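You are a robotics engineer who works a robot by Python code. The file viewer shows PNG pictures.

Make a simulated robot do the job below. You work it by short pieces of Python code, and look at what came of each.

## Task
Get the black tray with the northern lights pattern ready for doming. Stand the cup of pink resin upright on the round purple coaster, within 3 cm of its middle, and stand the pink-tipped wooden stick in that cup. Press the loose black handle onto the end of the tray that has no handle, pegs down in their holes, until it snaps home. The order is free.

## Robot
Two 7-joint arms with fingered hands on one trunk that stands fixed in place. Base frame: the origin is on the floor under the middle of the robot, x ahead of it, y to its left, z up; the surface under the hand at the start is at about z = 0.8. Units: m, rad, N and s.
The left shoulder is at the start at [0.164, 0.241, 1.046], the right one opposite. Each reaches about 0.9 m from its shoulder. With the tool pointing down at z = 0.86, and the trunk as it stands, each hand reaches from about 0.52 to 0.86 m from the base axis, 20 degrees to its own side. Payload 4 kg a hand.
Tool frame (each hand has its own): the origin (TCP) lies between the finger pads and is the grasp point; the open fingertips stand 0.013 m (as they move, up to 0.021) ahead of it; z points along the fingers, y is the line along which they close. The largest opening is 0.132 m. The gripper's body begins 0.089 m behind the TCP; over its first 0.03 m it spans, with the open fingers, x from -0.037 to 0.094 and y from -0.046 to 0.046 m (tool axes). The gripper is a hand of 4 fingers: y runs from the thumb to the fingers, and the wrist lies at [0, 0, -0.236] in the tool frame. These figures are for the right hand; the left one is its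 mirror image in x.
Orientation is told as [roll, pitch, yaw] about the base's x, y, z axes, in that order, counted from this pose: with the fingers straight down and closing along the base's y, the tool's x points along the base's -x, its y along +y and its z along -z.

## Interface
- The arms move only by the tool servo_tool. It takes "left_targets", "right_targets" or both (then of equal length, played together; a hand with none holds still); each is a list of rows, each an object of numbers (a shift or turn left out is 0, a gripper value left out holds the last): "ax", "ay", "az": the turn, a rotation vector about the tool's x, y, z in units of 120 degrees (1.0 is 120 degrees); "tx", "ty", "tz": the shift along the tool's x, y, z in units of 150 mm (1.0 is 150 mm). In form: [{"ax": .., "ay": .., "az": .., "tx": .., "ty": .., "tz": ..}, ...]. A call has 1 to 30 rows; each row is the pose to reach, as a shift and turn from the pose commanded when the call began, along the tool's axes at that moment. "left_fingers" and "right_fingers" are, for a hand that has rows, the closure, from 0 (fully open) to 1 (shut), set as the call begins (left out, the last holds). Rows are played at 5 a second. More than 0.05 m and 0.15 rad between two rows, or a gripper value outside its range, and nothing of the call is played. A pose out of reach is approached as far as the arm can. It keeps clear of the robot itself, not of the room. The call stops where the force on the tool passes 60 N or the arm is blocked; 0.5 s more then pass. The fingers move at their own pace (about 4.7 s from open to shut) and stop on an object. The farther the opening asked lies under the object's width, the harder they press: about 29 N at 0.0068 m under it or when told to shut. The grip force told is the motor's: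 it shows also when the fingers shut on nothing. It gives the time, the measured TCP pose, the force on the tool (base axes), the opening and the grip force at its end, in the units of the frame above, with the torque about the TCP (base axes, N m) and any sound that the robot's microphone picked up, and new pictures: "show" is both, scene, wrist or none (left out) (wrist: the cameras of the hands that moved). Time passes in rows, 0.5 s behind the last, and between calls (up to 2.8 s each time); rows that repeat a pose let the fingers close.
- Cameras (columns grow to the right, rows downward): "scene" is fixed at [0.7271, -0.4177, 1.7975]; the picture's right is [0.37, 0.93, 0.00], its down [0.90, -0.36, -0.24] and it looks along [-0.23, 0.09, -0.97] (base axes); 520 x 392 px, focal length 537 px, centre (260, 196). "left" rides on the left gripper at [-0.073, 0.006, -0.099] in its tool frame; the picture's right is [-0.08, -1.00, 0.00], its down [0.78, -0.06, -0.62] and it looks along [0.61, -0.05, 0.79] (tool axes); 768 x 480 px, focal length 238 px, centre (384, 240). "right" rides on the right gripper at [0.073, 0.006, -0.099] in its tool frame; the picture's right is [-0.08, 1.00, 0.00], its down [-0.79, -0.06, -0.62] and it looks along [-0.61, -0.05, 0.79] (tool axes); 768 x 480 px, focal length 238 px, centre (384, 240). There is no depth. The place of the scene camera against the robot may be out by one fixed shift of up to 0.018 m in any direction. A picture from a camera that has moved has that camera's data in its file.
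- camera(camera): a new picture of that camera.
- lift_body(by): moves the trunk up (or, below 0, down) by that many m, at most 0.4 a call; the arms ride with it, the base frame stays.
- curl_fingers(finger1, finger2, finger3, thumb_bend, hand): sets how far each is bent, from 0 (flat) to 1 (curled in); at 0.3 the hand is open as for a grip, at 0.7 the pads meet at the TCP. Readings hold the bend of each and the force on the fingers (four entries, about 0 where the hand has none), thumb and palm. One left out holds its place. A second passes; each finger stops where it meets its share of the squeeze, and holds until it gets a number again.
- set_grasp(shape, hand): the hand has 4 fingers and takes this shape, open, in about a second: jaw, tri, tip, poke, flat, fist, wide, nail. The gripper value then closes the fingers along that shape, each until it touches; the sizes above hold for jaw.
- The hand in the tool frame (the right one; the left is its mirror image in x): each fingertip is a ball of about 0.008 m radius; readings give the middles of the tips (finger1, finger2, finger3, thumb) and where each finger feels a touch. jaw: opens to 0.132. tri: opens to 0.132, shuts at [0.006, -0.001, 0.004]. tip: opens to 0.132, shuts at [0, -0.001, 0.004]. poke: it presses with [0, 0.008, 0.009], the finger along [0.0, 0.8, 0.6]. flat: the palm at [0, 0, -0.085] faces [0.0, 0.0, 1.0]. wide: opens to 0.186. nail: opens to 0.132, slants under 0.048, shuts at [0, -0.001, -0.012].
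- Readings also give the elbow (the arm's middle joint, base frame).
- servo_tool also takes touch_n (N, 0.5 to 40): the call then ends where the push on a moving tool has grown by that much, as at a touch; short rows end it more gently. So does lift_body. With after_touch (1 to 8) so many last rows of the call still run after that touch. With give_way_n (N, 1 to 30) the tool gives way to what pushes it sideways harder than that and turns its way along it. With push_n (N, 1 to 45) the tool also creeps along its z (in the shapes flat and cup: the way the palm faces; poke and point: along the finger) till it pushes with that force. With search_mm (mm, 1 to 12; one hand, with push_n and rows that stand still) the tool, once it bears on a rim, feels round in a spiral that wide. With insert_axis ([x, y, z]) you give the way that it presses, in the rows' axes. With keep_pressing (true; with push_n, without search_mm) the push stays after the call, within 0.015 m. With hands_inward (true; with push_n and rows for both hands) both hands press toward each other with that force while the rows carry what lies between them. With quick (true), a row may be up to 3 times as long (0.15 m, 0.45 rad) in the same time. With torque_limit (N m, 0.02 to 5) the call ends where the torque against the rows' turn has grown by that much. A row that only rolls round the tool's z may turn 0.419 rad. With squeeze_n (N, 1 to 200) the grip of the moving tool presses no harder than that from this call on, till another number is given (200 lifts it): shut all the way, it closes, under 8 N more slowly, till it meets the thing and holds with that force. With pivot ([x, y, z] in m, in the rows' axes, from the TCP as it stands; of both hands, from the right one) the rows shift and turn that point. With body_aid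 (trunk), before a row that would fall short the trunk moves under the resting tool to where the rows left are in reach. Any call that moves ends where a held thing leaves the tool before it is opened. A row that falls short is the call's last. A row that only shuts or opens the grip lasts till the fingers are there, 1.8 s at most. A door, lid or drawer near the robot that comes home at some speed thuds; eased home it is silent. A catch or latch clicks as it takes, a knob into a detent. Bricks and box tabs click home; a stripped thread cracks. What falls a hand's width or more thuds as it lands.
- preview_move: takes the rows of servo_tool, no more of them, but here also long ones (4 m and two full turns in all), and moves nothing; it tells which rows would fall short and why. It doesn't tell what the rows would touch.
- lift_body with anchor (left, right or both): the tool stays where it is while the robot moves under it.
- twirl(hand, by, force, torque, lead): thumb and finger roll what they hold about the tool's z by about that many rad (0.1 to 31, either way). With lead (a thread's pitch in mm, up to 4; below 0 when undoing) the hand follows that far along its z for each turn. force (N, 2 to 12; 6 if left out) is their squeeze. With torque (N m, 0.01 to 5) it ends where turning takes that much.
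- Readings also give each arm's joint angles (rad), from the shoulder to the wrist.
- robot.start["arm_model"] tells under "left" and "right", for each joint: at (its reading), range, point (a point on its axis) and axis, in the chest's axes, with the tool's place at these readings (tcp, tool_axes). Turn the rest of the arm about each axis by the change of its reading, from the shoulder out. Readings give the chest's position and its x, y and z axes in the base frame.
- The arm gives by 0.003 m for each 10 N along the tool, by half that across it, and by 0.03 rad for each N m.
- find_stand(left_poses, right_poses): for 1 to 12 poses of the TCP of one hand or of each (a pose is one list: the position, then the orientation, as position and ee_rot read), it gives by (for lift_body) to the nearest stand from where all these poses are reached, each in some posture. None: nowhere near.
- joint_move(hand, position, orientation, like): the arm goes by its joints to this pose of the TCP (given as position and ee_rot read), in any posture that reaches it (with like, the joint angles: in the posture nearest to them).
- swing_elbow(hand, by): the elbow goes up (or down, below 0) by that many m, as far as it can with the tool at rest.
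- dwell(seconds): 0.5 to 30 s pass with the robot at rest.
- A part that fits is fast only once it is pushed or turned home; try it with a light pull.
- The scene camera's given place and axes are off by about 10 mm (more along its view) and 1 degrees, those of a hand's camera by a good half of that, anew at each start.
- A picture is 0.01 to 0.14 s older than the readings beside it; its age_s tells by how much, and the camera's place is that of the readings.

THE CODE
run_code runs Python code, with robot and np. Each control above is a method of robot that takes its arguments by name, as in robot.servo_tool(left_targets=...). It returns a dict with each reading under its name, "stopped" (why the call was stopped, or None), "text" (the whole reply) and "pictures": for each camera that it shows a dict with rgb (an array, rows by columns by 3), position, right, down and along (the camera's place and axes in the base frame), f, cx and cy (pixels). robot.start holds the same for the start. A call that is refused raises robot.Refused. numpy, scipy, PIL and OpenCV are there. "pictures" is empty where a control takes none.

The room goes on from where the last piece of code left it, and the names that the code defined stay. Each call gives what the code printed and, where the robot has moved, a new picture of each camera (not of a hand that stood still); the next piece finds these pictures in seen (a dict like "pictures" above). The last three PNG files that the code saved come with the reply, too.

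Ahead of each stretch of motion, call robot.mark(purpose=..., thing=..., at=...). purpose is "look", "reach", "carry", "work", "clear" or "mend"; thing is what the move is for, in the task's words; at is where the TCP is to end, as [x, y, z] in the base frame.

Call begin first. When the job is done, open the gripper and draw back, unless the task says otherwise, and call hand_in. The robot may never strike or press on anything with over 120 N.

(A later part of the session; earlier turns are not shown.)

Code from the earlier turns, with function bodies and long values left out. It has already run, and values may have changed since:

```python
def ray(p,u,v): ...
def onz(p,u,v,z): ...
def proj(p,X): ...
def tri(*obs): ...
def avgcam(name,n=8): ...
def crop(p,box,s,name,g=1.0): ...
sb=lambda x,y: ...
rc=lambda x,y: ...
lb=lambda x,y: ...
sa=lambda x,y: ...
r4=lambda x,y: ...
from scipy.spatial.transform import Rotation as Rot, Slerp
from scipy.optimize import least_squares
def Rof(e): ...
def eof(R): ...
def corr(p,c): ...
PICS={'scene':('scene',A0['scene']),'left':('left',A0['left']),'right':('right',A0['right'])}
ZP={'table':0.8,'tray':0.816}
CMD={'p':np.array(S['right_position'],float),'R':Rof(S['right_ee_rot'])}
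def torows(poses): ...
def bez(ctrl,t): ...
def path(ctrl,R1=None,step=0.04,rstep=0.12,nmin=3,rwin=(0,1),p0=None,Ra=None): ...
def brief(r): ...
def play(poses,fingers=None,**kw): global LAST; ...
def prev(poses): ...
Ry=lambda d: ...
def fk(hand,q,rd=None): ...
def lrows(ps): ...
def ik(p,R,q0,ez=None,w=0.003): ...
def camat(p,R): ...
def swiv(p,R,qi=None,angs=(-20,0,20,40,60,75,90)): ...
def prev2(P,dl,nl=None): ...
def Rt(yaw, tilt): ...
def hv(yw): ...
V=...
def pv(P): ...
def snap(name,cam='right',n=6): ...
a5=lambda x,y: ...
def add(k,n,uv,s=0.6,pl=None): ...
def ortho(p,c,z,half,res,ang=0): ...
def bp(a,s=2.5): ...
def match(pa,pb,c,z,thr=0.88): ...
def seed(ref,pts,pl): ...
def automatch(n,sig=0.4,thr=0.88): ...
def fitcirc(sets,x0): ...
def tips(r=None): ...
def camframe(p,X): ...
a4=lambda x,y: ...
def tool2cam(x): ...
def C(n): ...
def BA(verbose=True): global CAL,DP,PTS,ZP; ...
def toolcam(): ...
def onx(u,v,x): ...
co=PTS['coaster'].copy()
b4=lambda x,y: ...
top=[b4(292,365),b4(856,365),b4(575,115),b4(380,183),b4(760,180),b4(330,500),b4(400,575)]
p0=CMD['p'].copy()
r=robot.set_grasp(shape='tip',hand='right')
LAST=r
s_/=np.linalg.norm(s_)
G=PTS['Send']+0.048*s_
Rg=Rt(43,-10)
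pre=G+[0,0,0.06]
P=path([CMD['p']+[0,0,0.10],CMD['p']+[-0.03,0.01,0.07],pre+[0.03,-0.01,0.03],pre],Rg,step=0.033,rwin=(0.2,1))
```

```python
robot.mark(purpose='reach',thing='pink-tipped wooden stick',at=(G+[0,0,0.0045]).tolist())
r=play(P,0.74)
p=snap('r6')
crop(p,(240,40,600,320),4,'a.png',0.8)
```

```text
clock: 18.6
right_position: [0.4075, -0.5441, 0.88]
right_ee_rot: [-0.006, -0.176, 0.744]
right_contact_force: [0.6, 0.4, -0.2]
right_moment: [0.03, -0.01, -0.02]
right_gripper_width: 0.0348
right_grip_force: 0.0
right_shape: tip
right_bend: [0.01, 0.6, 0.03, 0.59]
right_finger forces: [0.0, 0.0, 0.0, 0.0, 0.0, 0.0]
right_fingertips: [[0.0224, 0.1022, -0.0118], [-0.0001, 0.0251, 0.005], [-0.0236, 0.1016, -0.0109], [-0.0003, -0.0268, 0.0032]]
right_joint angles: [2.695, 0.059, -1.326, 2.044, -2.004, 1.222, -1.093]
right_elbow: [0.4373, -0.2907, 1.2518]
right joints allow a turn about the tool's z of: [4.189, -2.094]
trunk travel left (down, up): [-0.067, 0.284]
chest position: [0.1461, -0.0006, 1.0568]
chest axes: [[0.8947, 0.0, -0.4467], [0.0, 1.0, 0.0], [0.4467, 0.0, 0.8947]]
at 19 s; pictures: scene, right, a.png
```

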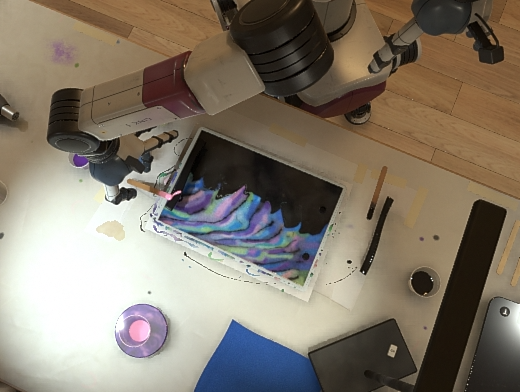

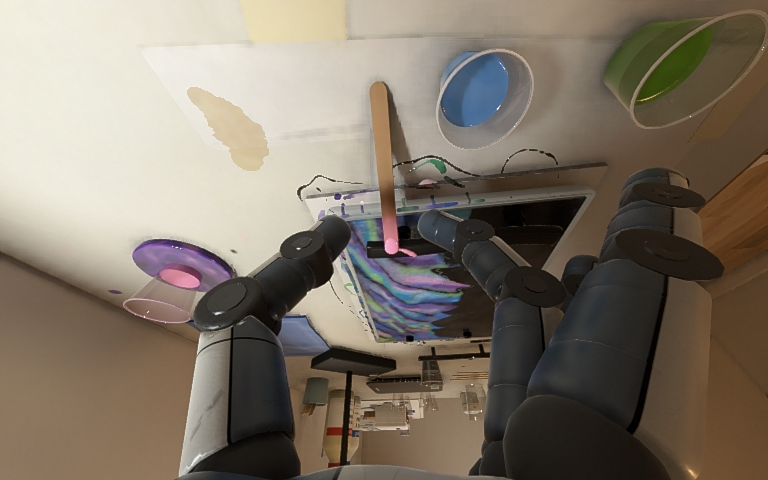

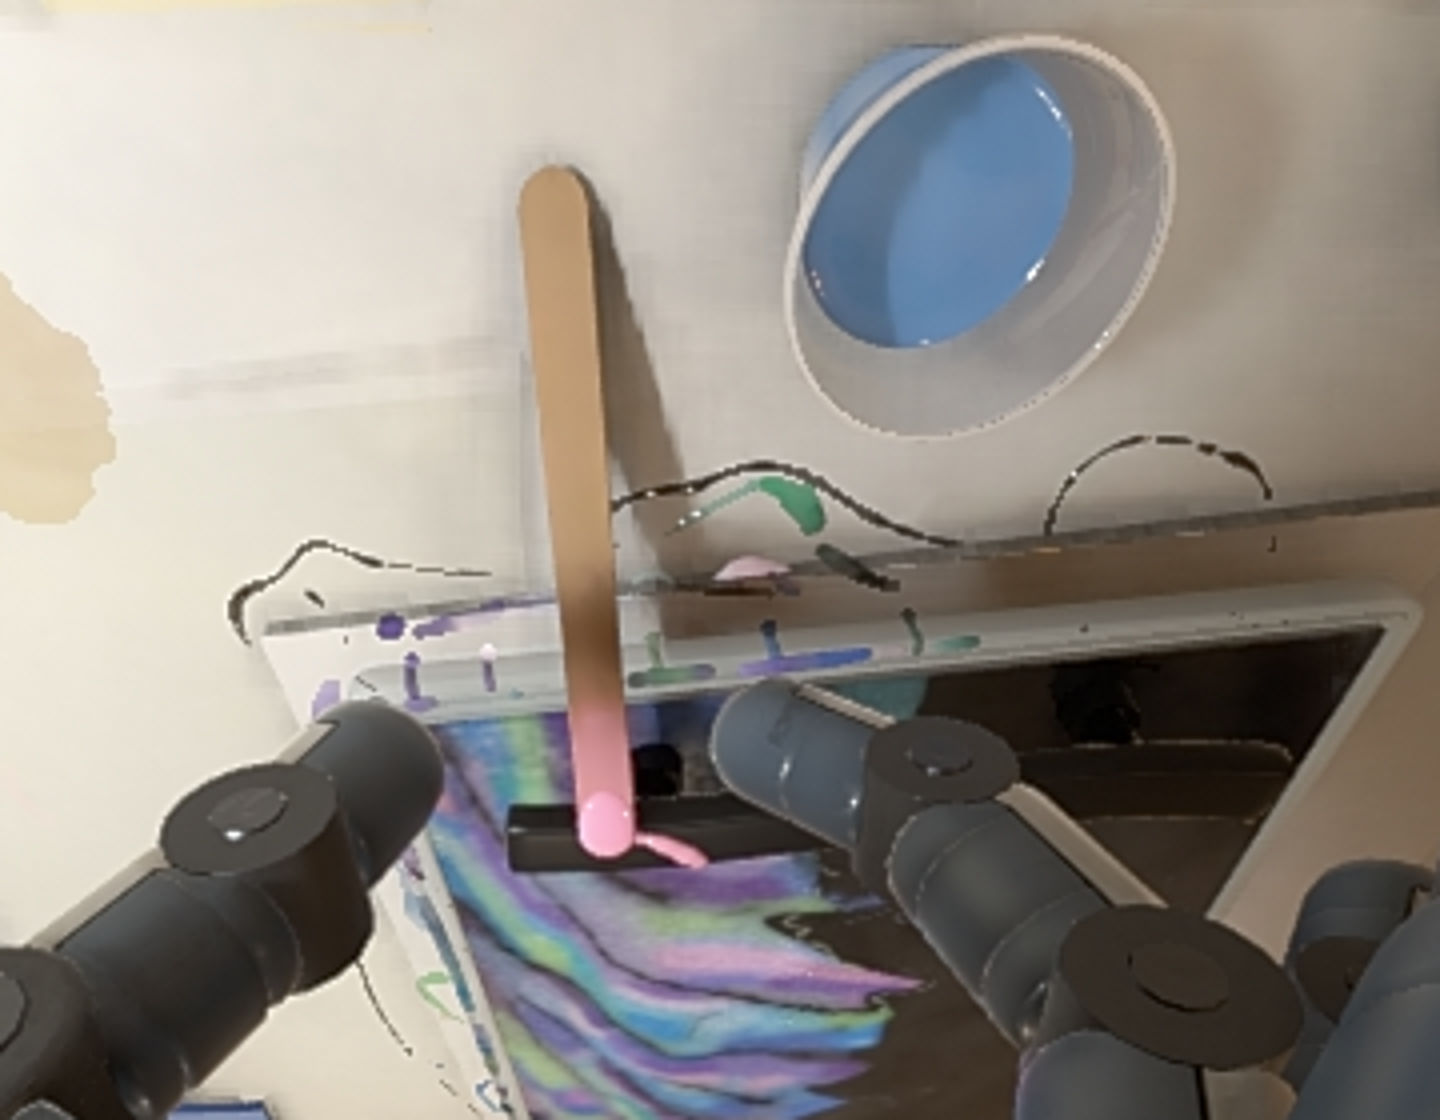

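```python
c4=lambda x,y:(240+x/4,40+y/4)
add('Send','r6',c4(552,166),1.0);add('Stip','r6',c4(607,856),1.5);add('C1','r6',c4(1385,628));add('peak','r6',c4(922,986));add('drip','r6',c4(707,864),1.5);add('dot','r6',(234,251.5))
add('pp','r6',c4(390,627));add('pp','right',rc(232,678));add('pp','scene',sb(207,577))
BA(False);automatch('r6');BA()
for k in ['Send','Stip','drip','pp']: print(k,PTS[k])
def rimfit(n,pts,z):
    X=np.array([onz(C(n),*uv,z)[:2] for uv in pts]);s=least_squares(lambda x:np.linalg.norm(X-x[:2],axis=1)-x[2],[*X.mean(0),0.02]);return s.x,np.abs(s.fun).max()
bl=fitcirc([('r6',[c4(784,295),c4(1174,180),c4(1030,33),c4(930,437),c4(870,100),c4(1105,345)]),('right',[rc(148,275),rc(344,270),rc(248,168),rc(245,376)])],[*PTS['blue'],0.022]);print(bl)
gr=fitcirc([('r6',[(630,108),(750,10),(653,129),(767,28),(680,39),(730,94)]),('right',[r4(601,165),r4(753,160),r4(685,67),r4(670,257)])],[*PTS['green'],0.022]);print(gr)
s_=PTS['Stip']-PTS['Send'];print(np.linalg.norm(s_));s_/=np.linalg.norm(s_);G=PTS['Send']+0.048*s_
hh=np.r_[s_[:2],0];hh/=np.linalg.norm(hh);lat=np.cross([0,0,1],hh);print(G,s_,np.degrees(np.arctan2(hh[1],hh[0])))
hl=lambda X:np.array([(X[:3]-G)@hh,(X[:3]-G)@lat,X[2]])
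print('blue',hl(bl[0]),'green',hl(gr[0]),'paper',hl(onz(C('r6'),*c4(520,595),0.8)),'mould',hl(onz(C('r6'),*c4(540,648),0.803)),'C3',hl(PTS['C3']))
# stick edges from two views: planes' intersection
def plane(n,a,b):
    o,d1=ray(C(n),*a);_,d2=ray(C(n),*b);N=np.cross(d1,d2);N/=np.linalg.norm(N);return N,N@o
crop(PICS['right'][1],(335,130,415,210),12,'a.png')
crop(PICS['left'][1],(620,125,690,195),12,'b.png')
```

```text
r6 matches 33
{'scene': array([-0.0064,  0.0012, -0.0193, -0.0073, -0.0093, -0.006 ]), 'left': array([ 0.0023, -0.    , -0.004 ,  0.0065, -0.0104,  0.0034]), 'right': array([ 0.0001, -0.0002,  0.0029, -0.0058, -0.0076,  0.0008])} {'table': np.float64(0.7997726078916991), 'tray': np.float64(0.8147475004397868)} sd right [0.0006 0.0005 0.0011 0.002  0.0027 0.0024 0.0013 0.0011] {'tips': 0.79, 'scene': 0.29, 'left': 0.47, 'right': 0.31, 'r1': 0.31, 'r2': 0.32, 'r3': 0.41, 'r6': 0.25}
Send [ 0.3736 -0.575   0.7993]
Stip [ 0.4507 -0.5032  0.8453]
drip [ 0.4445 -0.482   0.8412]
pp [ 0.4583 -0.5531  0.8045]
(array([ 0.3426, -0.5334,  0.8348,  0.0225]), np.float64(0.0007148754871522389))
(array([ 0.2774, -0.4682,  0.836 ,  0.0226]), np.float64(0.0014256538467169524))
0.11498940784398862
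[ 0.4058 -0.545   0.8185] [0.6712 0.6244 0.3996] 42.93127131380152
blue [-0.0384  0.0515  0.8348] green [-0.0417  0.1437  0.836 ] paper [ 0.0307 -0.0146  0.8   ] mould [ 0.0425 -0.0118  0.803 ] C3 [ 0.0524 -0.0447  0.8148]
at 19 s; pictures: a.png, b.png
```

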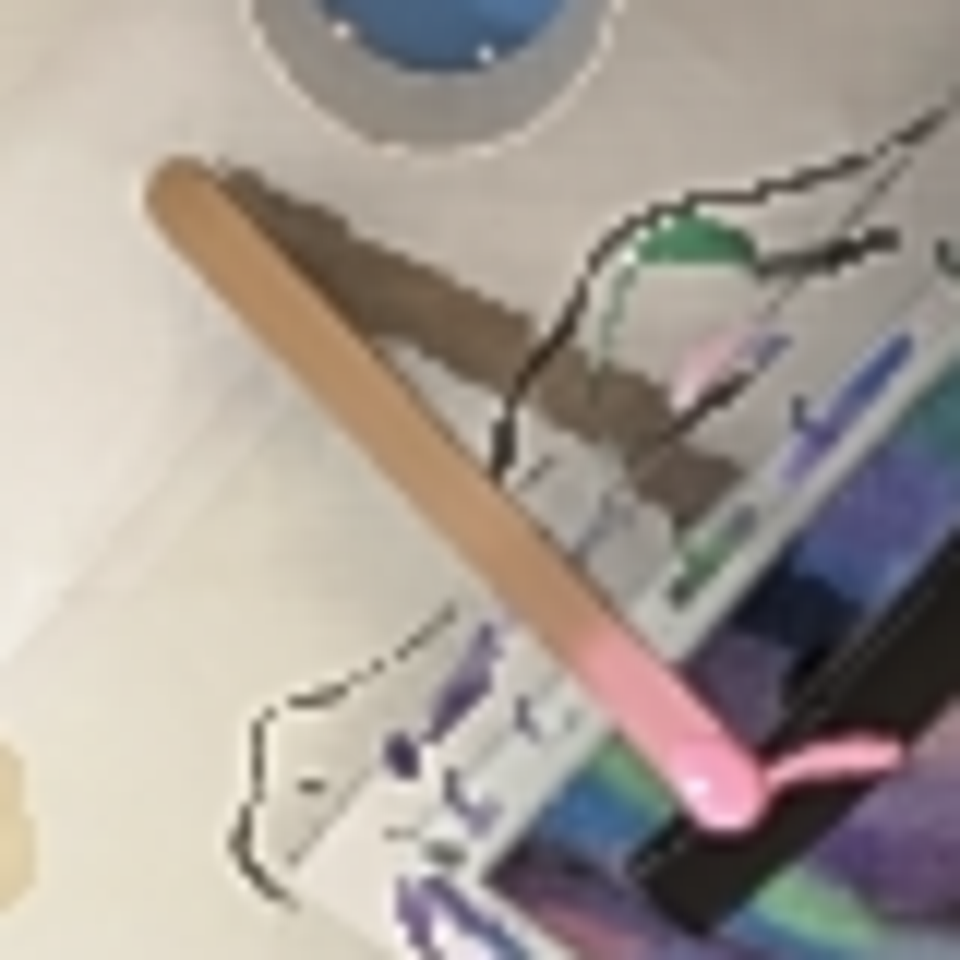

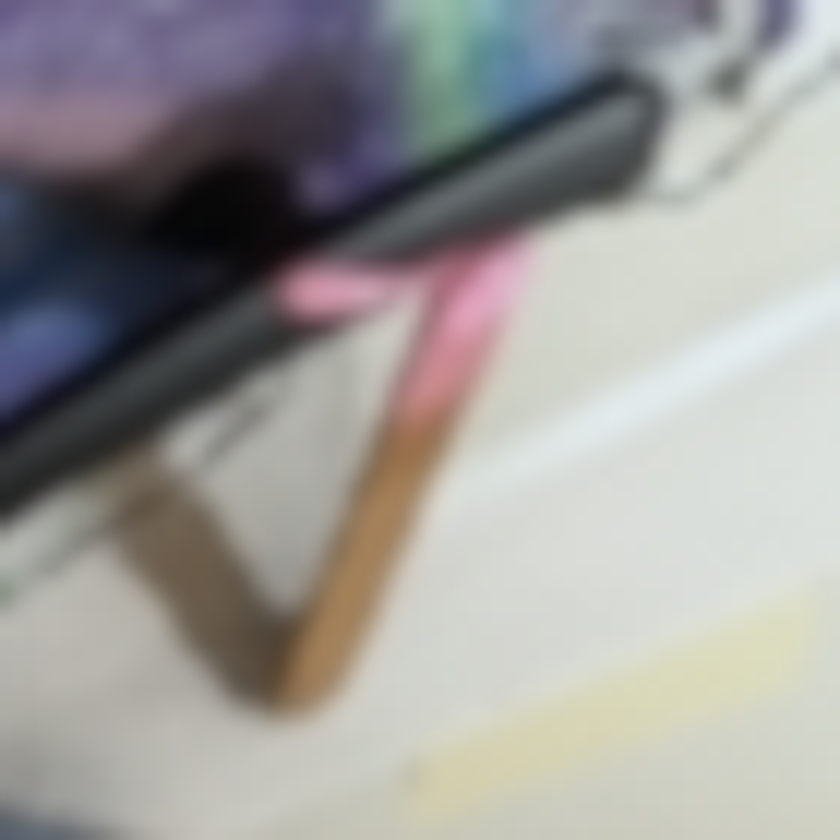

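```python
G=np.r_[G[:2],0.819]
gs=G-Rg@np.array([0,-0.001,0.004])
r=play(path([gs],Rg,step=0.018),0.82)
p=snap('r7')
crop(p,(280,100,560,320),5,'a.png',0.8)
print(tips(),proj(C('r7'),np.array([G,PTS['Send'],PTS['Stip']])),proj(C('r7'),tips()))
```

```text
clock: 20.1
right_position: [0.4047, -0.545, 0.823]
right_ee_rot: [-0.004, -0.175, 0.744]
right_contact_force: [0.6, -0.1, 0.7]
right_moment: [0.03, -0.02, -0.01]
right_gripper_width: 0.0221
right_grip_force: 0.0
right_shape: tip
right_bend: [0.01, 0.63, 0.03, 0.63]
right_finger forces: [0.0, 0.1, 0.0, 0.1, 0.0, 0.0]
right_fingertips: [[0.0226, 0.1022, -0.0105], [0.0003, 0.0191, 0.0053], [-0.0233, 0.0994, -0.01], [-0.0007, -0.0211, 0.0043]]
right_joint angles: [2.627, 0.131, -1.222, 2.065, -1.887, 1.121, -1.176]
right_elbow: [0.4483, -0.3129, 1.2277]
right joints allow a turn about the tool's z of: [4.189, -1.92]
trunk travel left (down, up): [-0.067, 0.284]
chest position: [0.1462, -0.0006, 1.0568]
chest axes: [[0.8946, 0.0, -0.4468], [0.0, 1.0, 0.0], [0.4468, 0.0, 0.8946]]
[[ 0.3178 -0.486   0.829 ]
 [ 0.3923 -0.5305  0.8177]
 [ 0.353  -0.4574  0.8365]
 [ 0.42   -0.5596  0.819 ]] [[383.4722 228.5683]
 [374.23   124.6766]
 [392.2418 325.9001]] [[646.4855 185.9373]
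 [422.0402 224.1543]
 [585.0313 269.7919]
 [344.5908 231.7446]]
at 20 s; pictures: scene, right, a.png
```

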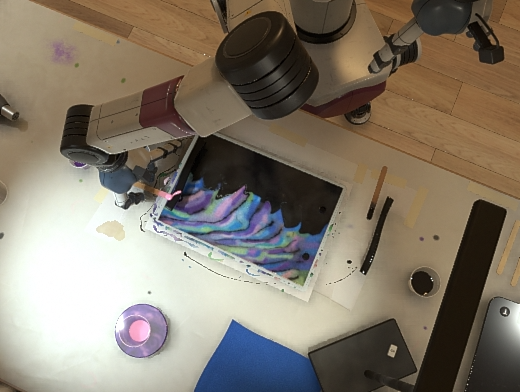

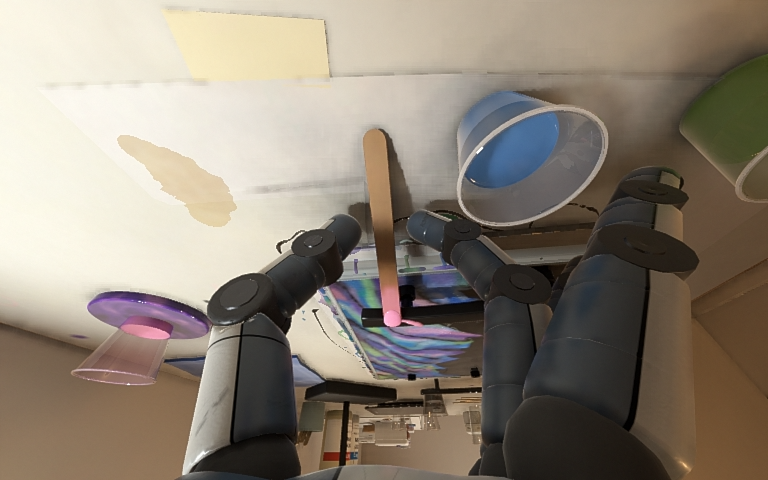

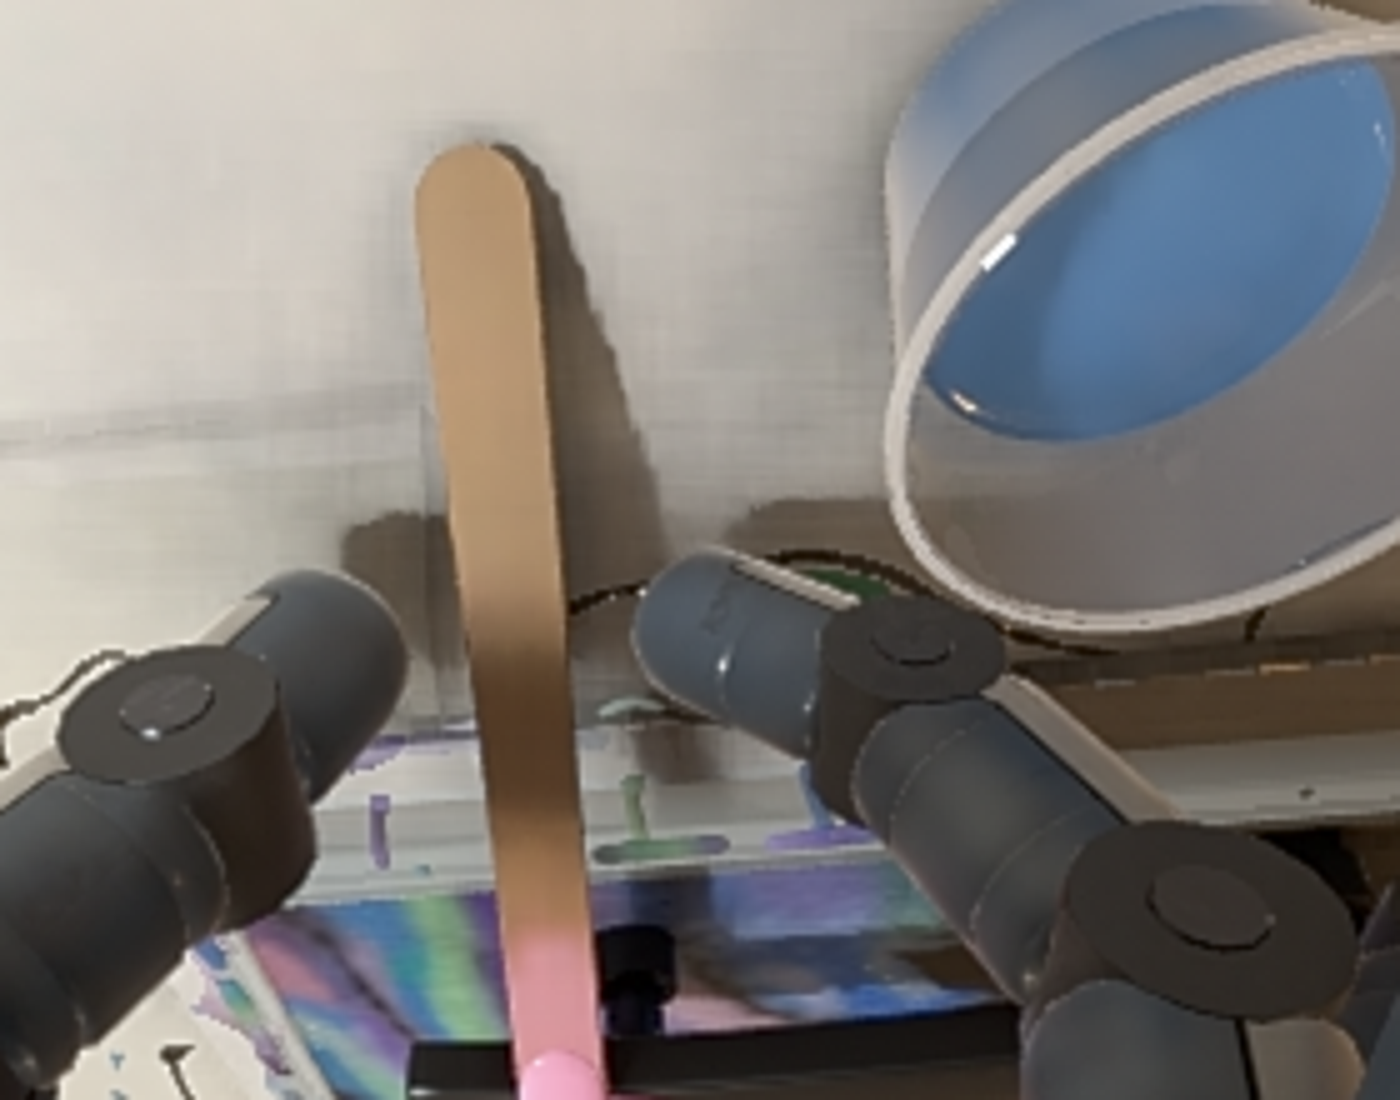

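```python
r=play([(gs,Rg)]*2,1.0,squeeze_n=5)
p=snap('r8')
crop(p,(280,100,560,340),4,'a.png',0.8)
```

```text
clock: 21.9
right_position: [0.4049, -0.545, 0.8231]
right_ee_rot: [-0.004, -0.175, 0.744]
right_contact_force: [0.1, 0.0, -0.6]
right_mean force: [0.19, 0.0, 0.19]
right_moment: [-0.01, 0.0, 0.02]
right_gripper_width: 0.0
right_grip_force: 4.6
right_shape: tip
right_bend: [0.02, 0.71, 0.02, 0.7]
right_finger forces: [0.0, 0.0, 0.1, 0.0, 0.0, 0.1]
right_fingertips: [[0.0225, 0.1015, -0.0102], [0.0001, 0.0059, 0.0049], [-0.0229, 0.1025, -0.0106], [-0.0004, -0.0085, 0.0035]]
right_joint angles: [2.627, 0.131, -1.222, 2.065, -1.887, 1.121, -1.176]
right_elbow: [0.4483, -0.3129, 1.2277]
right joints allow a turn about the tool's z of: [4.189, -1.92]
trunk travel left (down, up): [-0.067, 0.284]
chest position: [0.1463, -0.0006, 1.0568]
chest axes: [[0.8946, 0.0, -0.4469], [0.0, 1.0, 0.0], [0.4469, 0.0, 0.8946]]
at 22 s; pictures: scene, right, a.png
```

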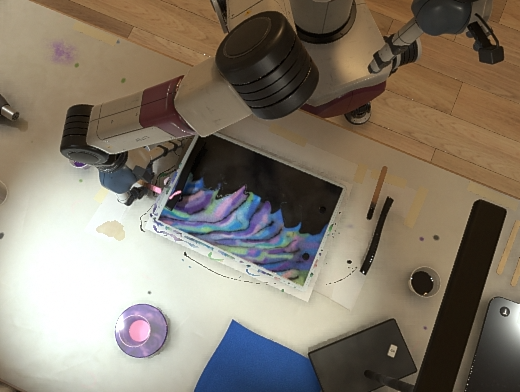

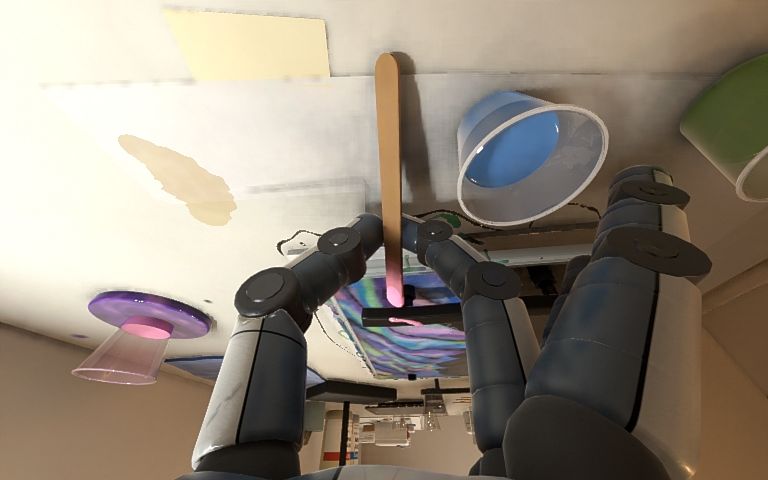

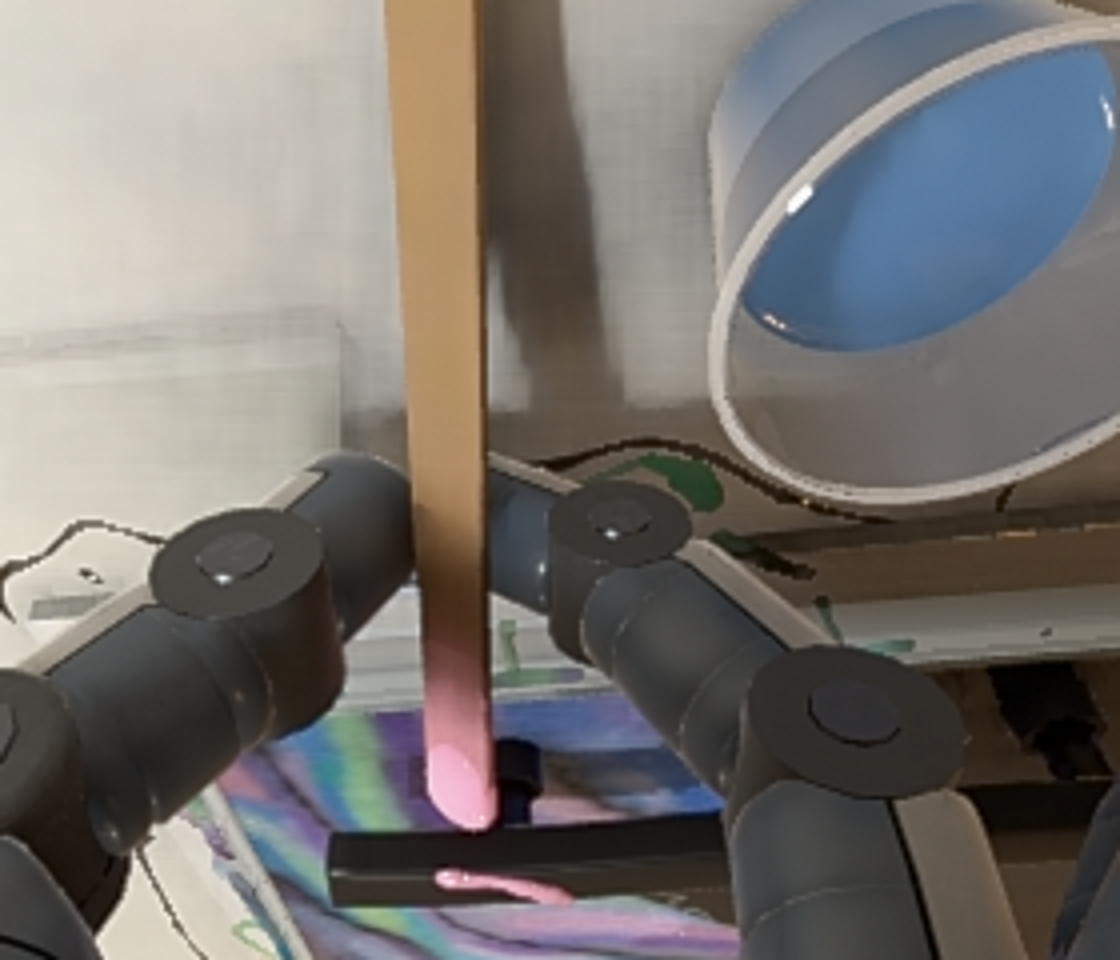

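```python
E0=onz(C('r8'),387.5,52,0.802);print(E0,hl(E0))
print('board corner',hl(onz(C('r6'),*c4(262,625),0.80)),'wall',onz(C('scene'),0,378,0.8),onz(C('r3'),0,88,0.8),onz(C('r3'),230,262,0.8))
K0=G+[0,0,0.009]+0.002*lat;L=np.linalg.norm((K0-E0)[:2])
W=lambda h,l,z=0:K0+h*hh+l*lat+np.array([0,0,z])
Kp=[x[0] for x in path([W(0,-0.06),W(-0.035,-0.10),W(0.012,-0.19,-0.004)],step=0.0135,p0=K0)]
Kp=[K0+(Kp[0]-K0)*0.3]+Kp
offK=Rg.T@(K0-gs);E=E0.copy();az0=np.arctan2(*(K0-E0)[[1,0]]);PD=[];n=len(Kp)
for i,K in enumerate(Kp):
    d=(K-E)[:2];d/=np.linalg.norm(d);E=np.r_[K[:2]-L*d,0.8];az=np.arctan2(d[1],d[0])
    roll=17*min(1,[0.2,0.55,0.85,1][min(i,3)])*np.clip((n-1-i)/6,0,1)
    tilt=-10*(1-i/(n-1))
    R=Rot.from_euler('z',az-az0).as_matrix()@Rot.from_rotvec(hh*np.radians(roll)).as_matrix()@Rt(43,tilt)
    t=K-R@offK;PD.append((t,R))
    f=t+np.array(LAST['right_fingertips'])@R.T
    print(i,round(np.degrees(az)),hl(K),hl(f[0]),hl(f[2]),f[3,2].round(4))
print(E,hl(E));pv(PD)
```

```text
[ 0.3504 -0.5863  0.802 ] [-0.0686  0.0075  0.802 ]
board corner [ 0.0334 -0.07    0.8   ] wall [ 0.6422 -0.9032  0.8   ] [ 0.7046 -0.8476  0.8   ] [ 0.8295 -0.7351  0.8   ]
0 37 [-0.      0.0009  0.828 ] [-0.0232  0.1015  0.835 ] [0.0214 0.1014 0.8434] 0.819
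1 35 [-0.     -0.0016  0.828 ] [-0.0197  0.0985  0.8456] [0.025  0.096  0.8536] 0.8181
2 31 [-0.0002 -0.0066  0.828 ] [-0.0128  0.0926  0.8545] [0.0315 0.0862 0.8621] 0.8175
3 26 [-0.0007 -0.0131  0.828 ] [-0.0043  0.0855  0.859 ] [0.0392 0.0749 0.8661] 0.8171
4 20 [-0.0016 -0.021   0.828 ] [0.0057 0.0774 0.8592] [0.0479 0.0621 0.866 ] 0.8171
5 13 [-0.0029 -0.03    0.828 ] [0.0164 0.0667 0.8594] [0.0565 0.0463 0.8658] 0.8171
6 5 [-0.0047 -0.0401  0.8279] [0.0272 0.0531 0.8595] [0.0643 0.0277 0.8656] 0.8171
7 -3 [-0.0068 -0.0512  0.8279] [0.0372 0.0369 0.8596] [0.0708 0.0068 0.8654] 0.817
8 -10 [-0.009  -0.063   0.8278] [0.046  0.0187 0.8597] [ 0.0755 -0.0154  0.8651] 0.8169
9 -17 [-0.0109 -0.0754  0.8276] [ 0.053  -0.0006  0.8598] [ 0.0786 -0.0379  0.8648] 0.8168
10 -22 [-0.0122 -0.0882  0.8274] [ 0.0586 -0.0199  0.8597] [ 0.0805 -0.0594  0.8644] 0.8165
11 -26 [-0.0125 -0.1012  0.8271] [ 0.0629 -0.0382  0.8596] [ 0.0821 -0.0792  0.8639] 0.8163
12 -29 [-0.0118 -0.114   0.8268] [ 0.0665 -0.0549  0.8595] [ 0.0838 -0.0967  0.8634] 0.8159
13 -31 [-0.0101 -0.1265  0.8264] [ 0.0697 -0.0695  0.8593] [ 0.086  -0.1118  0.8629] 0.8156
14 -31 [-0.0076 -0.1382  0.826 ] [ 0.0728 -0.0822  0.8591] [ 0.0887 -0.1246  0.8623] 0.8152
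15 -31 [-0.0045 -0.149   0.8256] [ 0.0759 -0.093   0.8589] [ 0.0919 -0.1354  0.8618] 0.8148
16 -31 [-0.0012 -0.1587  0.8252] [ 0.0802 -0.1016  0.854 ] [ 0.0968 -0.1439  0.8565] 0.8148
17 -30 [ 0.0022 -0.1672  0.8249] [ 0.0841 -0.1088  0.8491] [ 0.1013 -0.1508  0.8512] 0.8148
18 -29 [ 0.0053 -0.1744  0.8246] [ 0.0876 -0.1147  0.8441] [ 0.1054 -0.1564  0.8458] 0.8149
19 -29 [ 0.0081 -0.1803  0.8243] [ 0.0904 -0.1194  0.8392] [ 0.1089 -0.1608  0.8404] 0.8151
20 -28 [ 0.0104 -0.1848  0.8241] [ 0.0926 -0.1229  0.8342] [ 0.1116 -0.1642  0.8351] 0.8153
21 -28 [ 0.012 -0.188  0.824] [ 0.0942 -0.1254  0.8293] [ 0.1135 -0.1665  0.8297] 0.8156
[ 0.4818 -0.6423  0.8   ] [-0.0106 -0.123   0.8   ]
22 [['every row is in reach']]
at 22 s; pictures: scene
```

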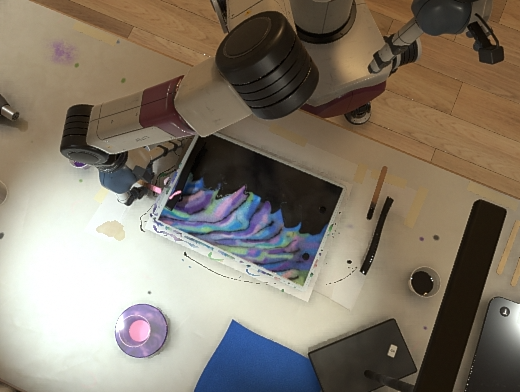

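```python
PD=[(t-np.array([0,0,0.003*np.clip((i-14)/7,0,1)]),R) for i,(t,R) in enumerate(PD)]
robot.mark(purpose='mend',thing='pink-tipped wooden stick',at=PD[-1][0].tolist())
r=play(PD)
p=snap('r9')
```

```text
clock: 24.7
right_position: [0.4664, -0.6289, 0.8203]
right_ee_rot: [0.299, -0.078, -0.421]
right_contact_force: [-1.0, -0.1, -0.5]
right_moment: [-0.02, 0.0, -0.02]
right_gripper_width: 0.0
right_grip_force: 4.9
right_shape: tip
right_bend: [0.23, 0.71, 0.22, 0.7]
right_finger forces: [0.0, 0.0, 0.1, 0.1, 0.0, 0.1]
right_fingertips: [[0.0237, 0.0821, 0.0015], [0.0005, 0.0062, 0.0055], [-0.0227, 0.0827, 0.0005], [0.0001, -0.007, 0.0032]]
right_joint angles: [2.416, 0.354, -1.288, 1.552, -1.831, 1.464, 0.169]
right_elbow: [0.4573, -0.3849, 1.154]
right joints allow a turn about the tool's z of: [2.793, -3.491]
trunk travel left (down, up): [-0.067, 0.284]
chest position: [0.1464, -0.0007, 1.0567]
chest axes: [[0.8945, 0.0001, -0.4471], [0.0, 1.0, 0.0001], [0.4471, -0.0001, 0.8945]]
stopped in row 13 (right hand): the held thing left the tool; the commanded pose is now the measured one
at 25 s; pictures: scene, right
```

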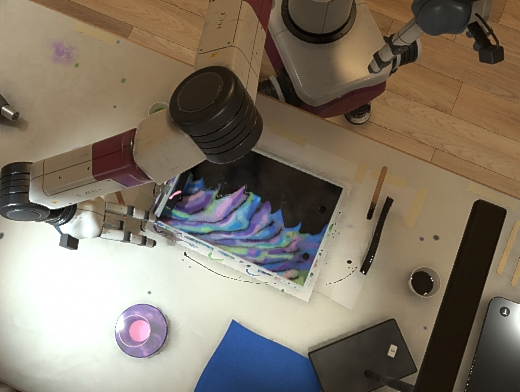

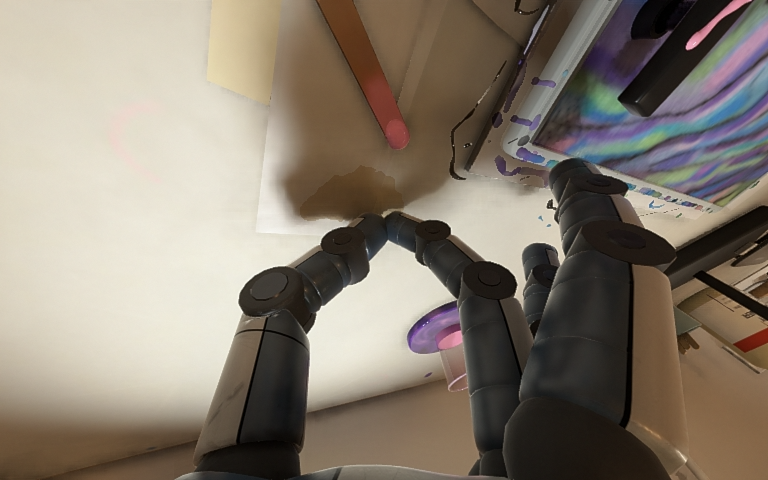

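```python
T=onz(C('r9'),402,149,0.802);M=onz(C('r9'),334,0,0.802);d=(T-M)/np.linalg.norm(T-M);E=T-0.114*d
print(T,E,np.degrees(np.arctan2(d[1],d[0])),hl(T),hl(E))
n_=np.cross([0,0,1],d)
for nm,X in [('blue',bl[0][:3]),('green',gr[0][:3]),('purple',PTS['purple']),('boardcorner',G+0.0334*hh-0.07*lat),('board0',G+0.031*hh),('board1',G+0.028*hh+0.06*lat),('C3',PTS['C3']),('C1',PTS['C1']),('drip',PTS['drip'])]:
    print(nm,round((X-E)@d,4),round((X-E)@n_,4))
r=robot.camera(camera='right');print(r['text'])
crop(avgcam('scene'),(20,100,220,280),6,'a.png',0.7)
```

```text
[ 0.4437 -0.6005  0.802 ] [ 0.3297 -0.5993  0.802 ] -0.574720233543232 [-0.01   -0.0664  0.802 ] [-0.0927  0.012   0.802 ]
blue 0.0122 0.066
green -0.0537 0.1306
purple -0.0218 -0.0416
boardcorner 0.1479 0.0273
board0 0.098 0.0764
board1 0.0545 0.1179
C3 0.1443 0.0587
C1 0.0016 0.1957
drip 0.1136 0.1184
taken
at 25 s; pictures: a.png
```

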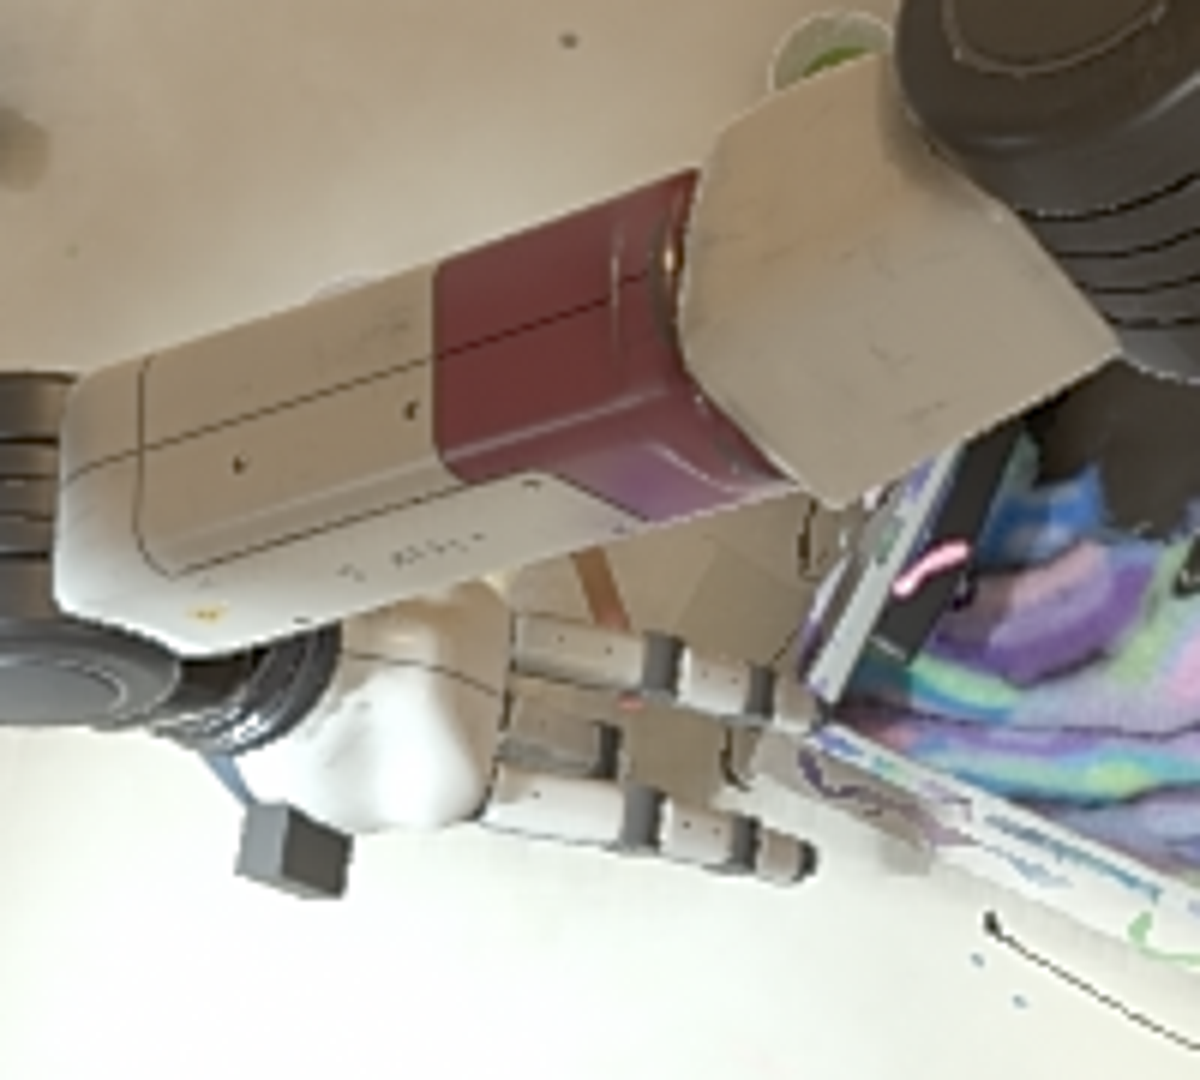

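```python
print('bigcup base',onz(C('right'),160,110,0.8),'rim',[onz(C('right'),108,120,z) for z in (0.86,0.9)],[onz(C('scene'),7,192,z) for z in (0.86,0.9)])
Pn=E+0.053*d
A=path([CMD['p']+[0,0,0.03],CMD['p']+[-0.01,0.0,0.05]],Ry(-45),step=0.02,rstep=0.14)
B=path([V(Pn,0.87),V(Pn,0.862)],Ry(-180.5),rstep=0.148,p0=A[-1][0],Ra=A[-1][1])
print(len(A),len(B),eof(B[len(B)//2][1]))
pv(A+B[1::2]+[B[-1],(V(Pn,0.797),B[-1][1])])
print(ik(V(Pn,0.797),Ry(-180.5),np.array([2.6,0.2,-1.25,1.9,-1.9,1.2,2.7])))
```

```text
bigcup base [ 0.3035 -0.8397  0.8   ] rim [array([ 0.3027, -0.8614,  0.86  ]), array([ 0.2981, -0.818 ,  0.9   ])] [array([ 0.3347, -0.7804,  0.86  ]), array([ 0.3513, -0.7655,  0.9   ])]
5 23 [ 0.      0.     -2.0398]
18 [['every row is in reach']]
(array([ 2.4737,  0.179 , -1.2493,  1.9563, -1.8654,  1.06  ,  2.7351]), np.float64(7.717835638286021e-08), array([ 0.4694, -0.3314,  1.1805]))
at 25 s; pictures: scene
```

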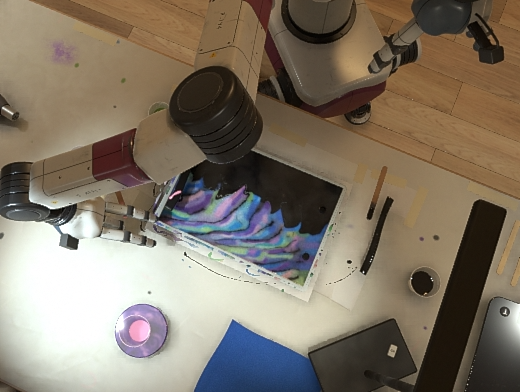

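```python
robot.mark(purpose='mend',thing='pink-tipped wooden stick',at=V(Pn,0.80).tolist())
r=play(A,0.7)
r=robot.set_grasp(shape='nail',hand='right');LAST=r;print(r['right_fingertips'],r['stopped'])
B=path([V(Pn,0.87),V(Pn,0.858)],Ry(-180.5),rstep=0.148)
r=play(B,0.84)
p=snap('r10')
crop(p,(240,0,560,300),4,'a.png',0.7)
```

```text
clock: 26.2
right_position: [0.4581, -0.6291, 0.8712]
right_ee_rot: [0.002, 0.0, -0.784]
right_contact_force: [0.2, 0.4, 0.3]
right_moment: [0.02, -0.01, 0.04]
right_gripper_width: 0.0383
right_grip_force: 0.1
right_shape: tip
right_bend: [0.01, 0.58, 0.01, 0.58]
right_finger forces: [0.0, 0.1, 0.1, 0.0, 0.0, 0.1]
right_fingertips: [[0.023, 0.1032, -0.0128], [-0.0004, 0.0282, 0.0061], [-0.0223, 0.1026, -0.0116], [-0.0003, -0.0296, 0.004]]
right_joint angles: [2.358, 0.129, -1.468, 1.66, -1.881, 1.405, 0.609]
right_elbow: [0.4823, -0.3148, 1.15]
right joints allow a turn about the tool's z of: [2.443, -4.014]
trunk travel left (down, up): [-0.067, 0.284]
chest position: [0.1463, -0.0007, 1.0568]
chest axes: [[0.8946, 0.0001, -0.4469], [-0.0001, 1.0, 0.0002], [0.4469, -0.0001, 0.8946]]
[[0.023, 0.1032, -0.0128], [0.0003, 0.0741, 0.0049], [-0.0228, 0.1027, -0.012], [-0.0002, -0.0707, 0.0049]] None
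clock: 32.3
right_position: [0.3843, -0.5999, 0.8589]
right_ee_rot: [0.005, 0.001, 3.133]
right_contact_force: [-0.1, -0.1, -0.1]
right_moment: [0.01, -0.01, 0.03]
right_gripper_width: 0.022
right_grip_force: 0.2
right_shape: nail
right_bend: [0.01, 0.69, 0.01, 0.53]
right_finger forces: [0.0, 0.0, 0.0, 0.0, 0.0, 0.0]
right_fingertips: [[0.0231, 0.1018, -0.0121], [0.0005, 0.0189, -0.0112], [-0.0229, 0.1033, -0.0118], [-0.0003, -0.0197, -0.0133]]
right_joint angles: [2.199, 0.091, -1.606, 1.943, -1.73, 1.527, 2.69]
right_elbow: [0.4976, -0.3031, 1.1038]
right joints allow a turn about the tool's z of: [0.175, -6.109]
trunk travel left (down, up): [-0.067, 0.284]
chest position: [0.1463, -0.0006, 1.0568]
chest axes: [[0.8946, 0.0, -0.4469], [0.0, 1.0, 0.0], [0.4469, 0.0, 0.8946]]
at 32 s; pictures: scene, right, a.png
```

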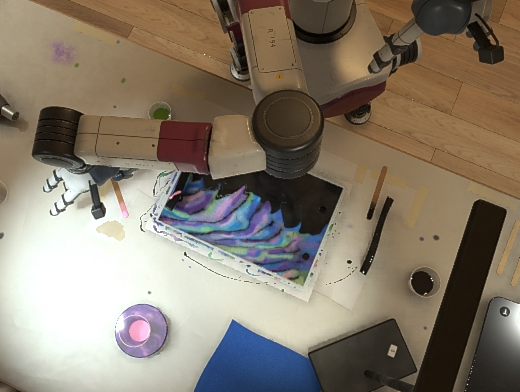

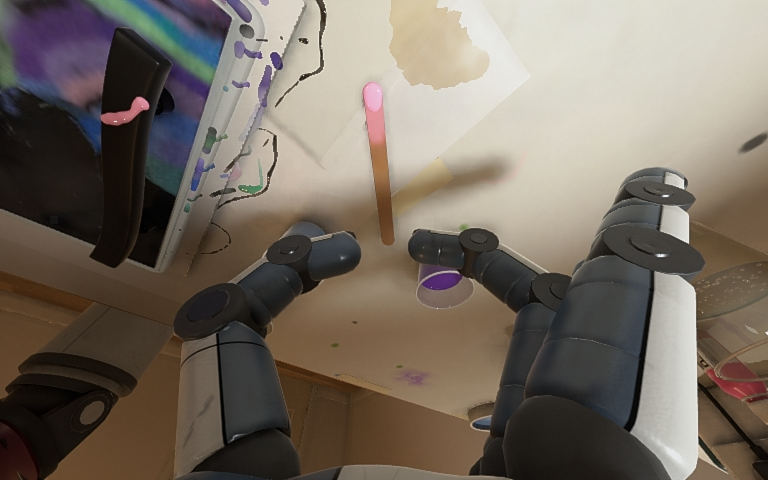

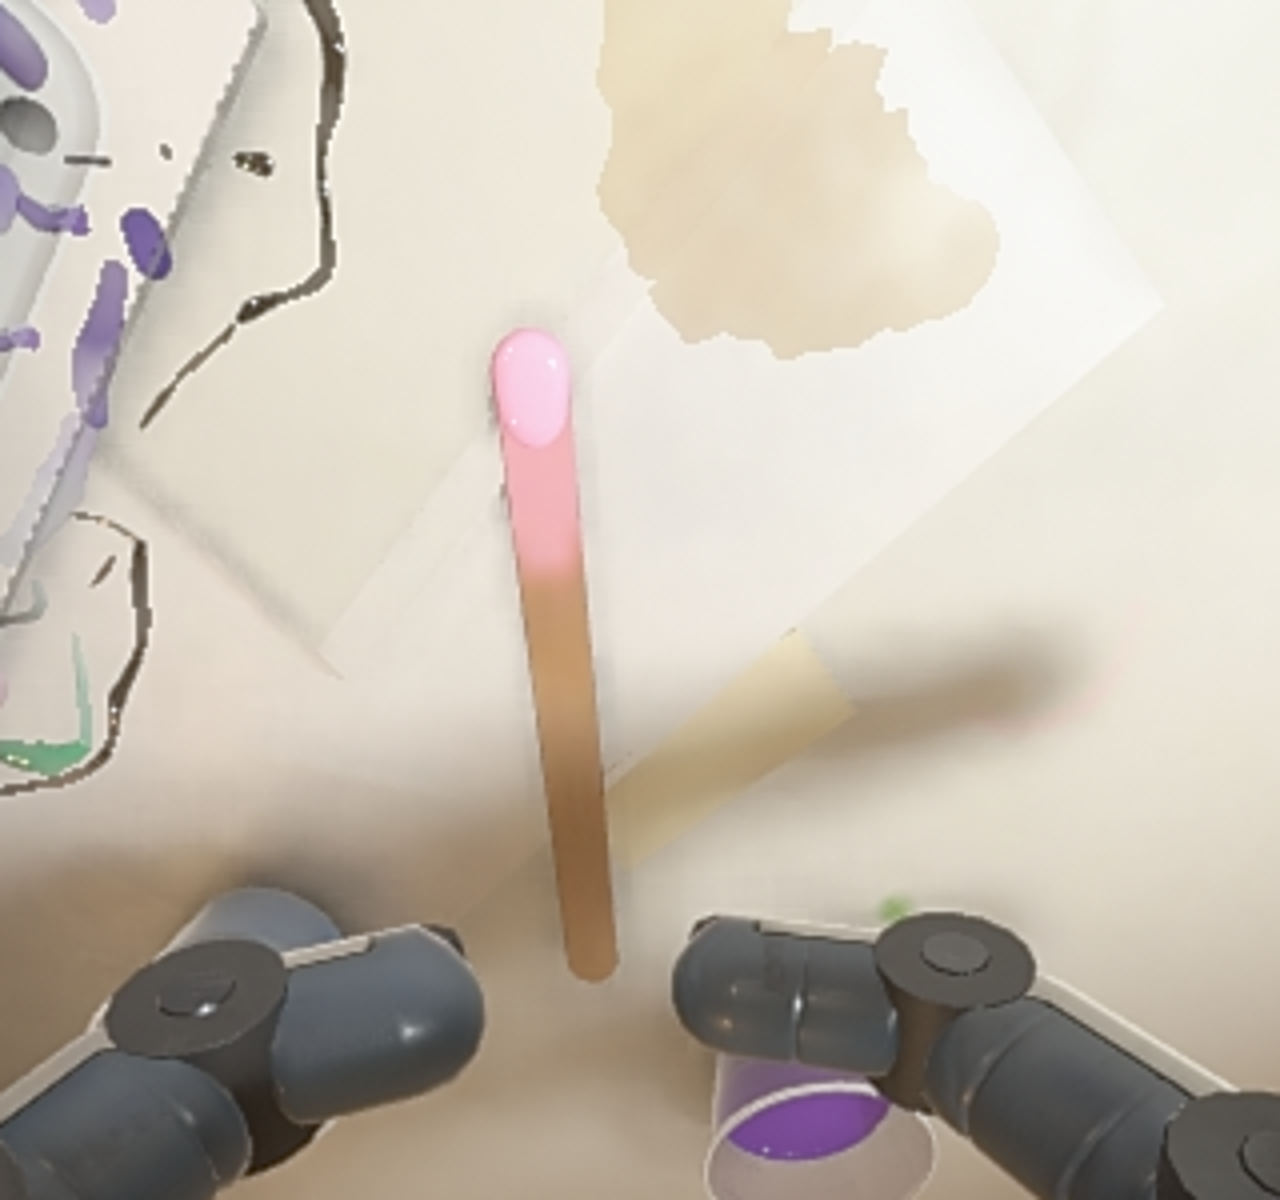

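```python
d4=lambda x,y:(240+x/4,y/4)
add('gdot','r10',d4(895,909));add('pp','r10',d4(146,243));add('C1','r10',(157,269.5),1.0)
add('sp','r10',d4(254,162),pl='table');add('sp','r6',c4(314,597))
add('pc','r10',d4(1163,305),1.0,pl='table');add('pc','r6',(139.5,46),1.5)
BA()
T=onz(C('r10'),*d4(530,328),ZP['table']+0.002);E=onz(C('r10'),*d4(593,981),ZP['table']+0.002);d=(T-E);print(T,E,np.linalg.norm(d),np.degrees(np.arctan2(d[1],d[0])));d/=np.linalg.norm(d)
print(onz(C('r10'),*d4(533,680),0.802),onz(C('r10'),*d4(594,680),0.802))
print('nails',onx(*d4(462,950),0.003),onx(*d4(452,928),0.003),onx(*d4(692,935),0.003),onx(*d4(705,917),0.003))
print(tips(),CMD['p'])
```

```text
{'scene': array([-0.0073,  0.0014, -0.0181, -0.0069, -0.0083, -0.0055]), 'left': array([ 0.0026,  0.0001, -0.0039,  0.0067, -0.0113,  0.0031]), 'right': array([ 0.0006, -0.0003,  0.0032, -0.0054, -0.0083,  0.002 ])} {'table': np.float64(0.7996457123737155), 'tray': np.float64(0.8148659173540983)} sd right [0.0005 0.0005 0.0007 0.002  0.0023 0.0022 0.001  0.0009] {'tips': 0.85, 'scene': 0.29, 'left': 0.48, 'right': 0.31, 'r1': 0.31, 'r2': 0.32, 'r3': 0.38, 'r6': 0.27, 'r10': 0.61}
[ 0.4442 -0.5995  0.8016] [ 0.3288 -0.5984  0.8016] 0.11544037622626448 -0.5339072192003652
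[ 0.3953 -0.5939  0.802 ] [ 0.3943 -0.6041  0.802 ]
nails [ 0.003  -0.0139 -0.0051] [ 0.003  -0.0156 -0.0005] [ 0.003   0.0137 -0.0051] [ 0.003   0.0156 -0.0017]
[[ 0.4065 -0.7018  0.8715]
 [ 0.3846 -0.6187  0.8702]
 [ 0.3605 -0.7029  0.8712]
 [ 0.3842 -0.5801  0.8721]] [ 0.3827 -0.5999  0.858 ]
at 32 s; pictures: none, as the robot has not moved
```

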